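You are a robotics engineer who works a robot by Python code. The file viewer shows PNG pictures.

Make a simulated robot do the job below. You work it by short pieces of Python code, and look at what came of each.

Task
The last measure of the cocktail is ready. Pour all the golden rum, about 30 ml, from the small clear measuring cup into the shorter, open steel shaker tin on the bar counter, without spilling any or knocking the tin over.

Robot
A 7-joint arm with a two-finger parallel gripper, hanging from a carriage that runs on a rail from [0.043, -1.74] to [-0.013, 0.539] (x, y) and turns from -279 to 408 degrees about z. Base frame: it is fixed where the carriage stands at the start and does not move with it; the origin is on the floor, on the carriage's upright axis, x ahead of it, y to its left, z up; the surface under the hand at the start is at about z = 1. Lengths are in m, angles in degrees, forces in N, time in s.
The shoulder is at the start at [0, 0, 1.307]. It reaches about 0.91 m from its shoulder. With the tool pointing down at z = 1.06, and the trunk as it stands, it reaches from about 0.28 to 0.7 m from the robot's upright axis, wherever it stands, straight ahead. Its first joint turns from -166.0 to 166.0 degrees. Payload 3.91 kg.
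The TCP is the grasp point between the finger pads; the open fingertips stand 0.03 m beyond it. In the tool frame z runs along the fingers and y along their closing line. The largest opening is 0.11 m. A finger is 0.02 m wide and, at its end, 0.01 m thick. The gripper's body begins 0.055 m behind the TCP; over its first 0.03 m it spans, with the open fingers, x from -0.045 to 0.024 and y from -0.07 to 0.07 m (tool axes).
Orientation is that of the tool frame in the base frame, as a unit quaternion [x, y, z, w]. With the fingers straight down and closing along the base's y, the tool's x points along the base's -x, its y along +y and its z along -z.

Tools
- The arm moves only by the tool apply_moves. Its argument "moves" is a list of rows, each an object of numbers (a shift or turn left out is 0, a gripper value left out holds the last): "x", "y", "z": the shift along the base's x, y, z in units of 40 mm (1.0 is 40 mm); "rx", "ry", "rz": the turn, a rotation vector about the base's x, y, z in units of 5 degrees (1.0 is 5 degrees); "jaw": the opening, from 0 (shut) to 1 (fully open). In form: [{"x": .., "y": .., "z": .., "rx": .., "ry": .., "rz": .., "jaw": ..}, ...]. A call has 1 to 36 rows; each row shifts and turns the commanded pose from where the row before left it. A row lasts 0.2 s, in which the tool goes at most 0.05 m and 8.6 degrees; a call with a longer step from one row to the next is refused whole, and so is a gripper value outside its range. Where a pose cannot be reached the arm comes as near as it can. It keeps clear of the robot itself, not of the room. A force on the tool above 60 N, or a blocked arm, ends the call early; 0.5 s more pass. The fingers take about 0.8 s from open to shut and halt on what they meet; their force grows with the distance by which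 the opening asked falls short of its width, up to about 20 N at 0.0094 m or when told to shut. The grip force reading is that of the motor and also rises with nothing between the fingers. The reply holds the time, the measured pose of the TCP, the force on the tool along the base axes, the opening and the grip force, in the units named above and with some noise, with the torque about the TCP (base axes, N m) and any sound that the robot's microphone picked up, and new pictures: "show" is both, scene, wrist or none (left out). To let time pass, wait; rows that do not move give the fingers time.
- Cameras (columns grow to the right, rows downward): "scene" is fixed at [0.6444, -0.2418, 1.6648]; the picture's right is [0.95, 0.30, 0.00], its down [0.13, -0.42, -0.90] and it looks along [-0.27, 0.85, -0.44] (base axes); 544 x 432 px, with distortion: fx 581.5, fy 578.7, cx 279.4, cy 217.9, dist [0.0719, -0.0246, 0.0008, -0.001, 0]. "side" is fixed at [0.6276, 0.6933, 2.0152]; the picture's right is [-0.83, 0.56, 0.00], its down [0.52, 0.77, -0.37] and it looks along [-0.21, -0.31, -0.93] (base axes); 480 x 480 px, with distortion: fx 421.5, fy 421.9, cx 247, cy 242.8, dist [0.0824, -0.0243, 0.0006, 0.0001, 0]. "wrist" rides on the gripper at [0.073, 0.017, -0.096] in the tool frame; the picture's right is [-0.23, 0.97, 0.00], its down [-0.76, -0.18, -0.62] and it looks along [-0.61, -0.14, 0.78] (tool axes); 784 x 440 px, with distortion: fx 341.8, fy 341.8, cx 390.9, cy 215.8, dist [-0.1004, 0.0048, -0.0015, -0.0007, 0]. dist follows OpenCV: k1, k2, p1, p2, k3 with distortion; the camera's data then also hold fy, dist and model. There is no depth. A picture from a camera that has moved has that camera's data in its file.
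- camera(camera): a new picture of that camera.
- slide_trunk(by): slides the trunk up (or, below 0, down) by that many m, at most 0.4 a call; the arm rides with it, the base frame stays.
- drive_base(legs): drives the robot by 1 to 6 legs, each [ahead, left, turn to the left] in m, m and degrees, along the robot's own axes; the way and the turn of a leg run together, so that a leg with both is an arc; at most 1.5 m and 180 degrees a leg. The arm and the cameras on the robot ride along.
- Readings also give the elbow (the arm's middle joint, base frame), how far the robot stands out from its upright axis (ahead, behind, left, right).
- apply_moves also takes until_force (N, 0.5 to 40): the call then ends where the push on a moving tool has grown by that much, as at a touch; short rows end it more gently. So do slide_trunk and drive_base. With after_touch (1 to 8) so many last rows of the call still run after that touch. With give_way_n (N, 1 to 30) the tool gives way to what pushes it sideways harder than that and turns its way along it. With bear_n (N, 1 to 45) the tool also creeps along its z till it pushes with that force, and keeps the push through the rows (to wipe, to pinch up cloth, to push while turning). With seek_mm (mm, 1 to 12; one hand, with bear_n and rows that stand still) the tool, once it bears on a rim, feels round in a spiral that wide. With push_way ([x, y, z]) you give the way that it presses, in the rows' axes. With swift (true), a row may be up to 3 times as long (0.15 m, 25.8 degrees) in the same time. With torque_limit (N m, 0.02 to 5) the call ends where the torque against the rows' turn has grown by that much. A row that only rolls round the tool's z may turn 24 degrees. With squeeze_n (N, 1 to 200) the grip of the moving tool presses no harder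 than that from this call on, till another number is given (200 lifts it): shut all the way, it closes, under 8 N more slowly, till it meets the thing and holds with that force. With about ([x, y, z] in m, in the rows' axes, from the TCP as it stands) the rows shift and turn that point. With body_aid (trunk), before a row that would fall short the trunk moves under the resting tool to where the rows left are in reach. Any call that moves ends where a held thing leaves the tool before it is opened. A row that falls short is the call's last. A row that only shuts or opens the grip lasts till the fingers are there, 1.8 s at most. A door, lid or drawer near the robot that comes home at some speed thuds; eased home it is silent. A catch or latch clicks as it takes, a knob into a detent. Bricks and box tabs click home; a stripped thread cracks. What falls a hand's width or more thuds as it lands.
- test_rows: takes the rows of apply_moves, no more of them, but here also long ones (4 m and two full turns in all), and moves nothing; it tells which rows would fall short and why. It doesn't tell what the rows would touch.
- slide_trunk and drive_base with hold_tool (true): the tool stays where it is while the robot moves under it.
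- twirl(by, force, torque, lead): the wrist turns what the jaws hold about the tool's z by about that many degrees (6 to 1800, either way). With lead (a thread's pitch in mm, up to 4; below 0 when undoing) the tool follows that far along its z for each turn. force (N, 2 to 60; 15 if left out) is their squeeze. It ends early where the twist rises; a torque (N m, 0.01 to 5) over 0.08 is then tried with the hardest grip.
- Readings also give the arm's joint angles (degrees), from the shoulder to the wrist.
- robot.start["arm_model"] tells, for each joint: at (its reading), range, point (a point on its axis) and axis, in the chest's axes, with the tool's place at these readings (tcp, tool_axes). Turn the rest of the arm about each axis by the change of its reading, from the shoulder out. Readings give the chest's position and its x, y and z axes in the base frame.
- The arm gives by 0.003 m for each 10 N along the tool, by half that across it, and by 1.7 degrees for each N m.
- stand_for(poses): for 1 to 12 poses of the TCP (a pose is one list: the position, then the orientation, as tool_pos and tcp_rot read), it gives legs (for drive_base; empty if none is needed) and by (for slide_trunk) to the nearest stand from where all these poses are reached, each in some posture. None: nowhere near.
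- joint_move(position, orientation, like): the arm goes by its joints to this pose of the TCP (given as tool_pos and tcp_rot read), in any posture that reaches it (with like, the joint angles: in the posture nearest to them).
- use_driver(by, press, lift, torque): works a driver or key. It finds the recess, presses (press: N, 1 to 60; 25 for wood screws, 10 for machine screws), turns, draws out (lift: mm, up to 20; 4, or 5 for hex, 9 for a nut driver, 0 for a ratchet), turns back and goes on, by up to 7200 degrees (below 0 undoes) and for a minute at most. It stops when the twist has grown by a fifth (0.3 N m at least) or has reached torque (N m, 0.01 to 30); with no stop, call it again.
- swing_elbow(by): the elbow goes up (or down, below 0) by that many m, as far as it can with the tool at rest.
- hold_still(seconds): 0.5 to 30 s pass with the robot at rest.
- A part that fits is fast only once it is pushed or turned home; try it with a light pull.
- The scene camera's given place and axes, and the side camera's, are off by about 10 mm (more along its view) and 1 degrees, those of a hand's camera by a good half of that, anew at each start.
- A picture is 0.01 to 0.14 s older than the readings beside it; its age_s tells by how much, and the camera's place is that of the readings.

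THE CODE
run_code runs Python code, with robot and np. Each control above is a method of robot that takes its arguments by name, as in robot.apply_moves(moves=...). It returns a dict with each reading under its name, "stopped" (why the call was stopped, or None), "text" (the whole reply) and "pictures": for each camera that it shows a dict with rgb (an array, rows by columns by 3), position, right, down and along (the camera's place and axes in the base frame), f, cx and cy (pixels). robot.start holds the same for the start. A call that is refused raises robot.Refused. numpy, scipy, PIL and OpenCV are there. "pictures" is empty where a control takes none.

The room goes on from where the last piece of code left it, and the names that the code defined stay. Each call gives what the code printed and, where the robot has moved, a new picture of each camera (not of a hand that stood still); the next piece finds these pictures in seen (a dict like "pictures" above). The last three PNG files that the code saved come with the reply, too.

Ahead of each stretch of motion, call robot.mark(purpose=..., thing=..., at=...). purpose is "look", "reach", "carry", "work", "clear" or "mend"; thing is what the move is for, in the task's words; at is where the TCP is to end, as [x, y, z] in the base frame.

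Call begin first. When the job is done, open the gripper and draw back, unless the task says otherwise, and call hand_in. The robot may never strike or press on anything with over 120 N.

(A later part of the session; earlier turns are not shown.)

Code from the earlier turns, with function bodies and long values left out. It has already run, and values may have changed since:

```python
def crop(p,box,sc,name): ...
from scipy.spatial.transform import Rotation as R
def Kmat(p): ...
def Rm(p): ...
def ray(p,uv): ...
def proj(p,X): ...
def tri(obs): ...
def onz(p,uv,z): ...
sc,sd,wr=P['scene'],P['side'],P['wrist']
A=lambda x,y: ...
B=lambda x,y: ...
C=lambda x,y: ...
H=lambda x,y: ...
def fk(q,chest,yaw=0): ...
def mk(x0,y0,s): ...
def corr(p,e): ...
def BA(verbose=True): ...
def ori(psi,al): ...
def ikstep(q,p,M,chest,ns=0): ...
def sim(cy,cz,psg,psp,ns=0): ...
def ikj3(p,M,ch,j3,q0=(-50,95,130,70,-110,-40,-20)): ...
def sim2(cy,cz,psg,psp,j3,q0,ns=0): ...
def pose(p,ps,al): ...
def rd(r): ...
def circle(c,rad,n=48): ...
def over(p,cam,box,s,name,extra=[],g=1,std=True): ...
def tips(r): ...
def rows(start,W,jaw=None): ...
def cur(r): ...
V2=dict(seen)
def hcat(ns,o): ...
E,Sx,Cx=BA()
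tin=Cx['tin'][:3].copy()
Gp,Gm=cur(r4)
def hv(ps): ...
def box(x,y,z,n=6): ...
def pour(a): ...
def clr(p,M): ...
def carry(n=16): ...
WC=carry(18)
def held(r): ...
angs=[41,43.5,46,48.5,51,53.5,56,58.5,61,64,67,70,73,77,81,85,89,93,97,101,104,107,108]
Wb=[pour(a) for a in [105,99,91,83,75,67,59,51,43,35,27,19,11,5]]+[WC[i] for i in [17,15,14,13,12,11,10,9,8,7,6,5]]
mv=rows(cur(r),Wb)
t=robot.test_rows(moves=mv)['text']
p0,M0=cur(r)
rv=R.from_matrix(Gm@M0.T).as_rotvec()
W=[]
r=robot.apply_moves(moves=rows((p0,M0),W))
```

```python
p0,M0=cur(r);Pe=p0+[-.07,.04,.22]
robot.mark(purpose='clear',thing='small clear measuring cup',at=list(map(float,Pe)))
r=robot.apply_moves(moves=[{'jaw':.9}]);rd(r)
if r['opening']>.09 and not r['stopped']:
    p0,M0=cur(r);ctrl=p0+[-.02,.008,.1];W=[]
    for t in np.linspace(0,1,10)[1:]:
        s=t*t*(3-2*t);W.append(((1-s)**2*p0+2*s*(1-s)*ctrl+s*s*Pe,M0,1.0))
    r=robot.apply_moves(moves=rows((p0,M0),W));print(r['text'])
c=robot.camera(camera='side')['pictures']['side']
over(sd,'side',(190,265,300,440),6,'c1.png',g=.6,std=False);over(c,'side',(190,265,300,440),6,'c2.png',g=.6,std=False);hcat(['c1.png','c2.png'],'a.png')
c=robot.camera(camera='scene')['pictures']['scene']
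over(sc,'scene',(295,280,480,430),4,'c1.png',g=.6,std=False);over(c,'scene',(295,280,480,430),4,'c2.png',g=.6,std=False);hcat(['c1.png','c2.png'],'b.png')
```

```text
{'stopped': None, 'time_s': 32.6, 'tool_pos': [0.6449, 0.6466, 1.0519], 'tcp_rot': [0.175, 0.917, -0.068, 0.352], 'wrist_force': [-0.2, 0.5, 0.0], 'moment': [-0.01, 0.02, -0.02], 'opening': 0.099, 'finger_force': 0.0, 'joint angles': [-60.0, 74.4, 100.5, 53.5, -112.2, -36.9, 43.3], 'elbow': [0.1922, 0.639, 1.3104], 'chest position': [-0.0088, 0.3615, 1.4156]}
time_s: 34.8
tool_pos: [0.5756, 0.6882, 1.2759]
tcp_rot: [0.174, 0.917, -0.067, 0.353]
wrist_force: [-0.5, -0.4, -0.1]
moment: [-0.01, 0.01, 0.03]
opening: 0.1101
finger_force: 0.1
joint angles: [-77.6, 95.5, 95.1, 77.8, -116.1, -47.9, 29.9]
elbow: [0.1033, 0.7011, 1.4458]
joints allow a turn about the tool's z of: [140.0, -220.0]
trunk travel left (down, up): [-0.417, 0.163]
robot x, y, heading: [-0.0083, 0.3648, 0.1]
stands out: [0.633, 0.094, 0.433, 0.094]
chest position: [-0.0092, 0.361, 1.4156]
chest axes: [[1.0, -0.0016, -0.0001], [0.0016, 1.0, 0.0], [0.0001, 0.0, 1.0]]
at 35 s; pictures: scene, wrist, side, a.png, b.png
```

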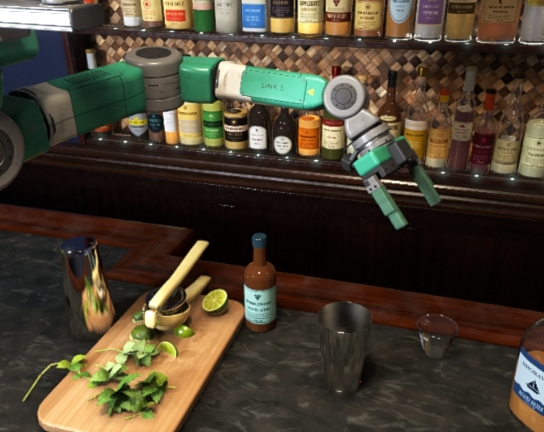

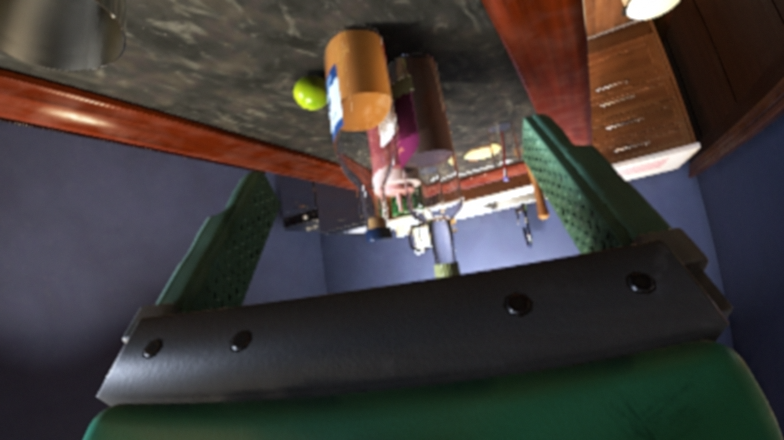

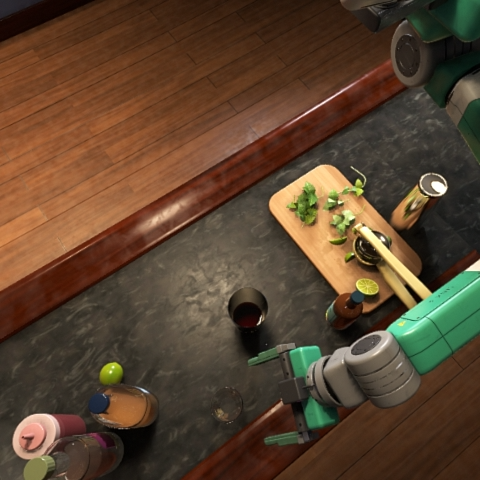

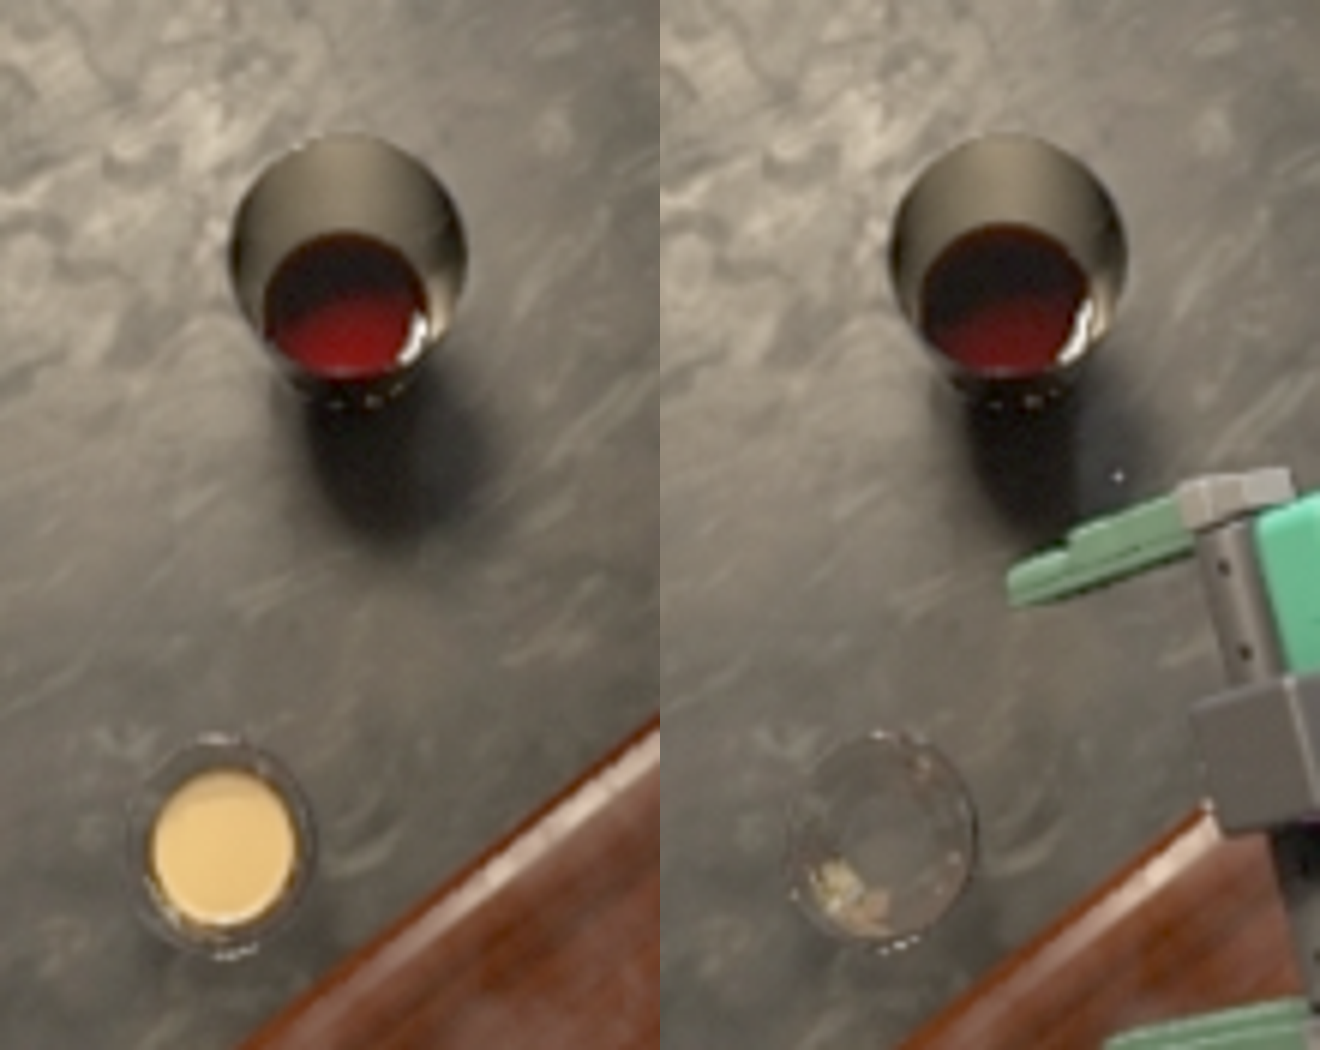

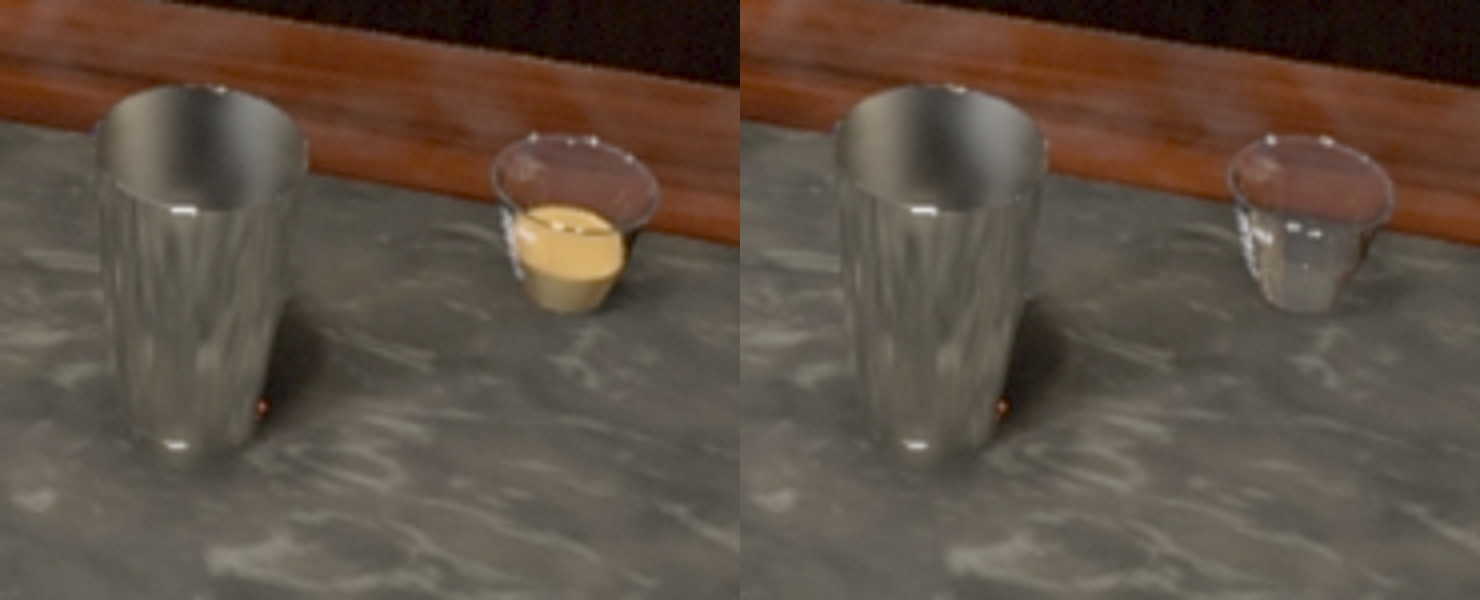

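```python
Is=[robot.camera(camera='side')['pictures']['side'] for i in range(5)]
print([int(i['rgb'][342:347,264:269].max()) for i in Is],int(sd['rgb'][342:347,264:269].max()),int(V2['side']['rgb'][342:347,264:269].max()))
sdc=corr(sd,E['side']);print('glint at',onz(sdc,(266,344),1.002))
av=dict(Is[0]);av['rgb']=np.mean([i['rgb'] for i in Is],0).astype(np.uint8)
for im in (sd,V2['side'],av):
    col=im['rgb'][297:310,246:250,1].astype(float).mean(1);th=(col[2]+col[-1])/2;i=np.argmax(col<th);y=297+i-1+(col[i-1]-th)/(col[i-1]-col[i])
    zs=np.linspace(1,1.1,501);f=[abs(np.linalg.norm((onz(sdc,(247.5,y),z)-tin)[:2])-(.041-(1.132-z)*.1)) for z in zs];print(round(y,2),'level',zs[np.argmin(f)])
over(V2['side'],'side',(220,280,290,365),9,'c1.png',g=.6,std=False);over(av,'side',(220,280,290,365),9,'c2.png',g=.6,std=False);hcat(['c1.png','c2.png'],'a.png')
```

```text
[101, 99, 100, 100, 99] 25 30
glint at [0.5008 0.5872 1.002 ]
302.85 level 1.0422
302.9 level 1.0418
301.59 level 1.0504
at 35 s; pictures: a.png
```

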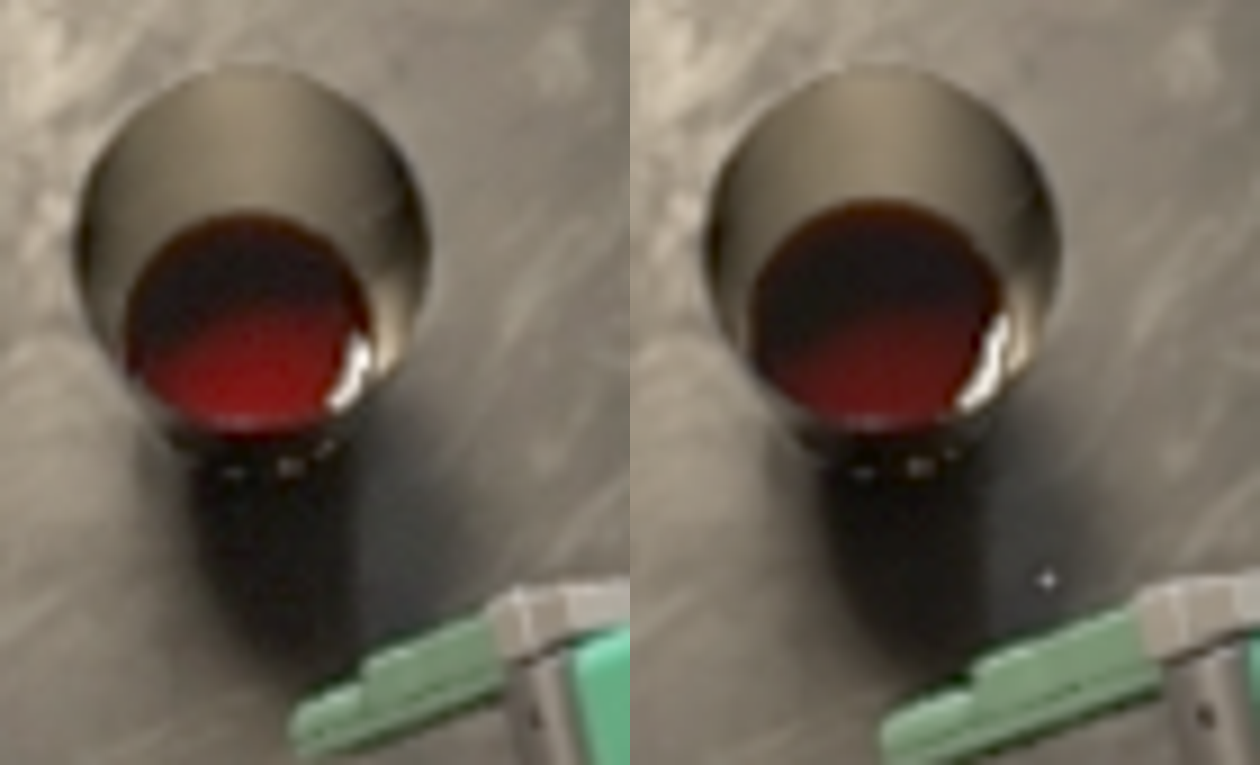

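Request:
hand_in()

```text
Handed in.
```

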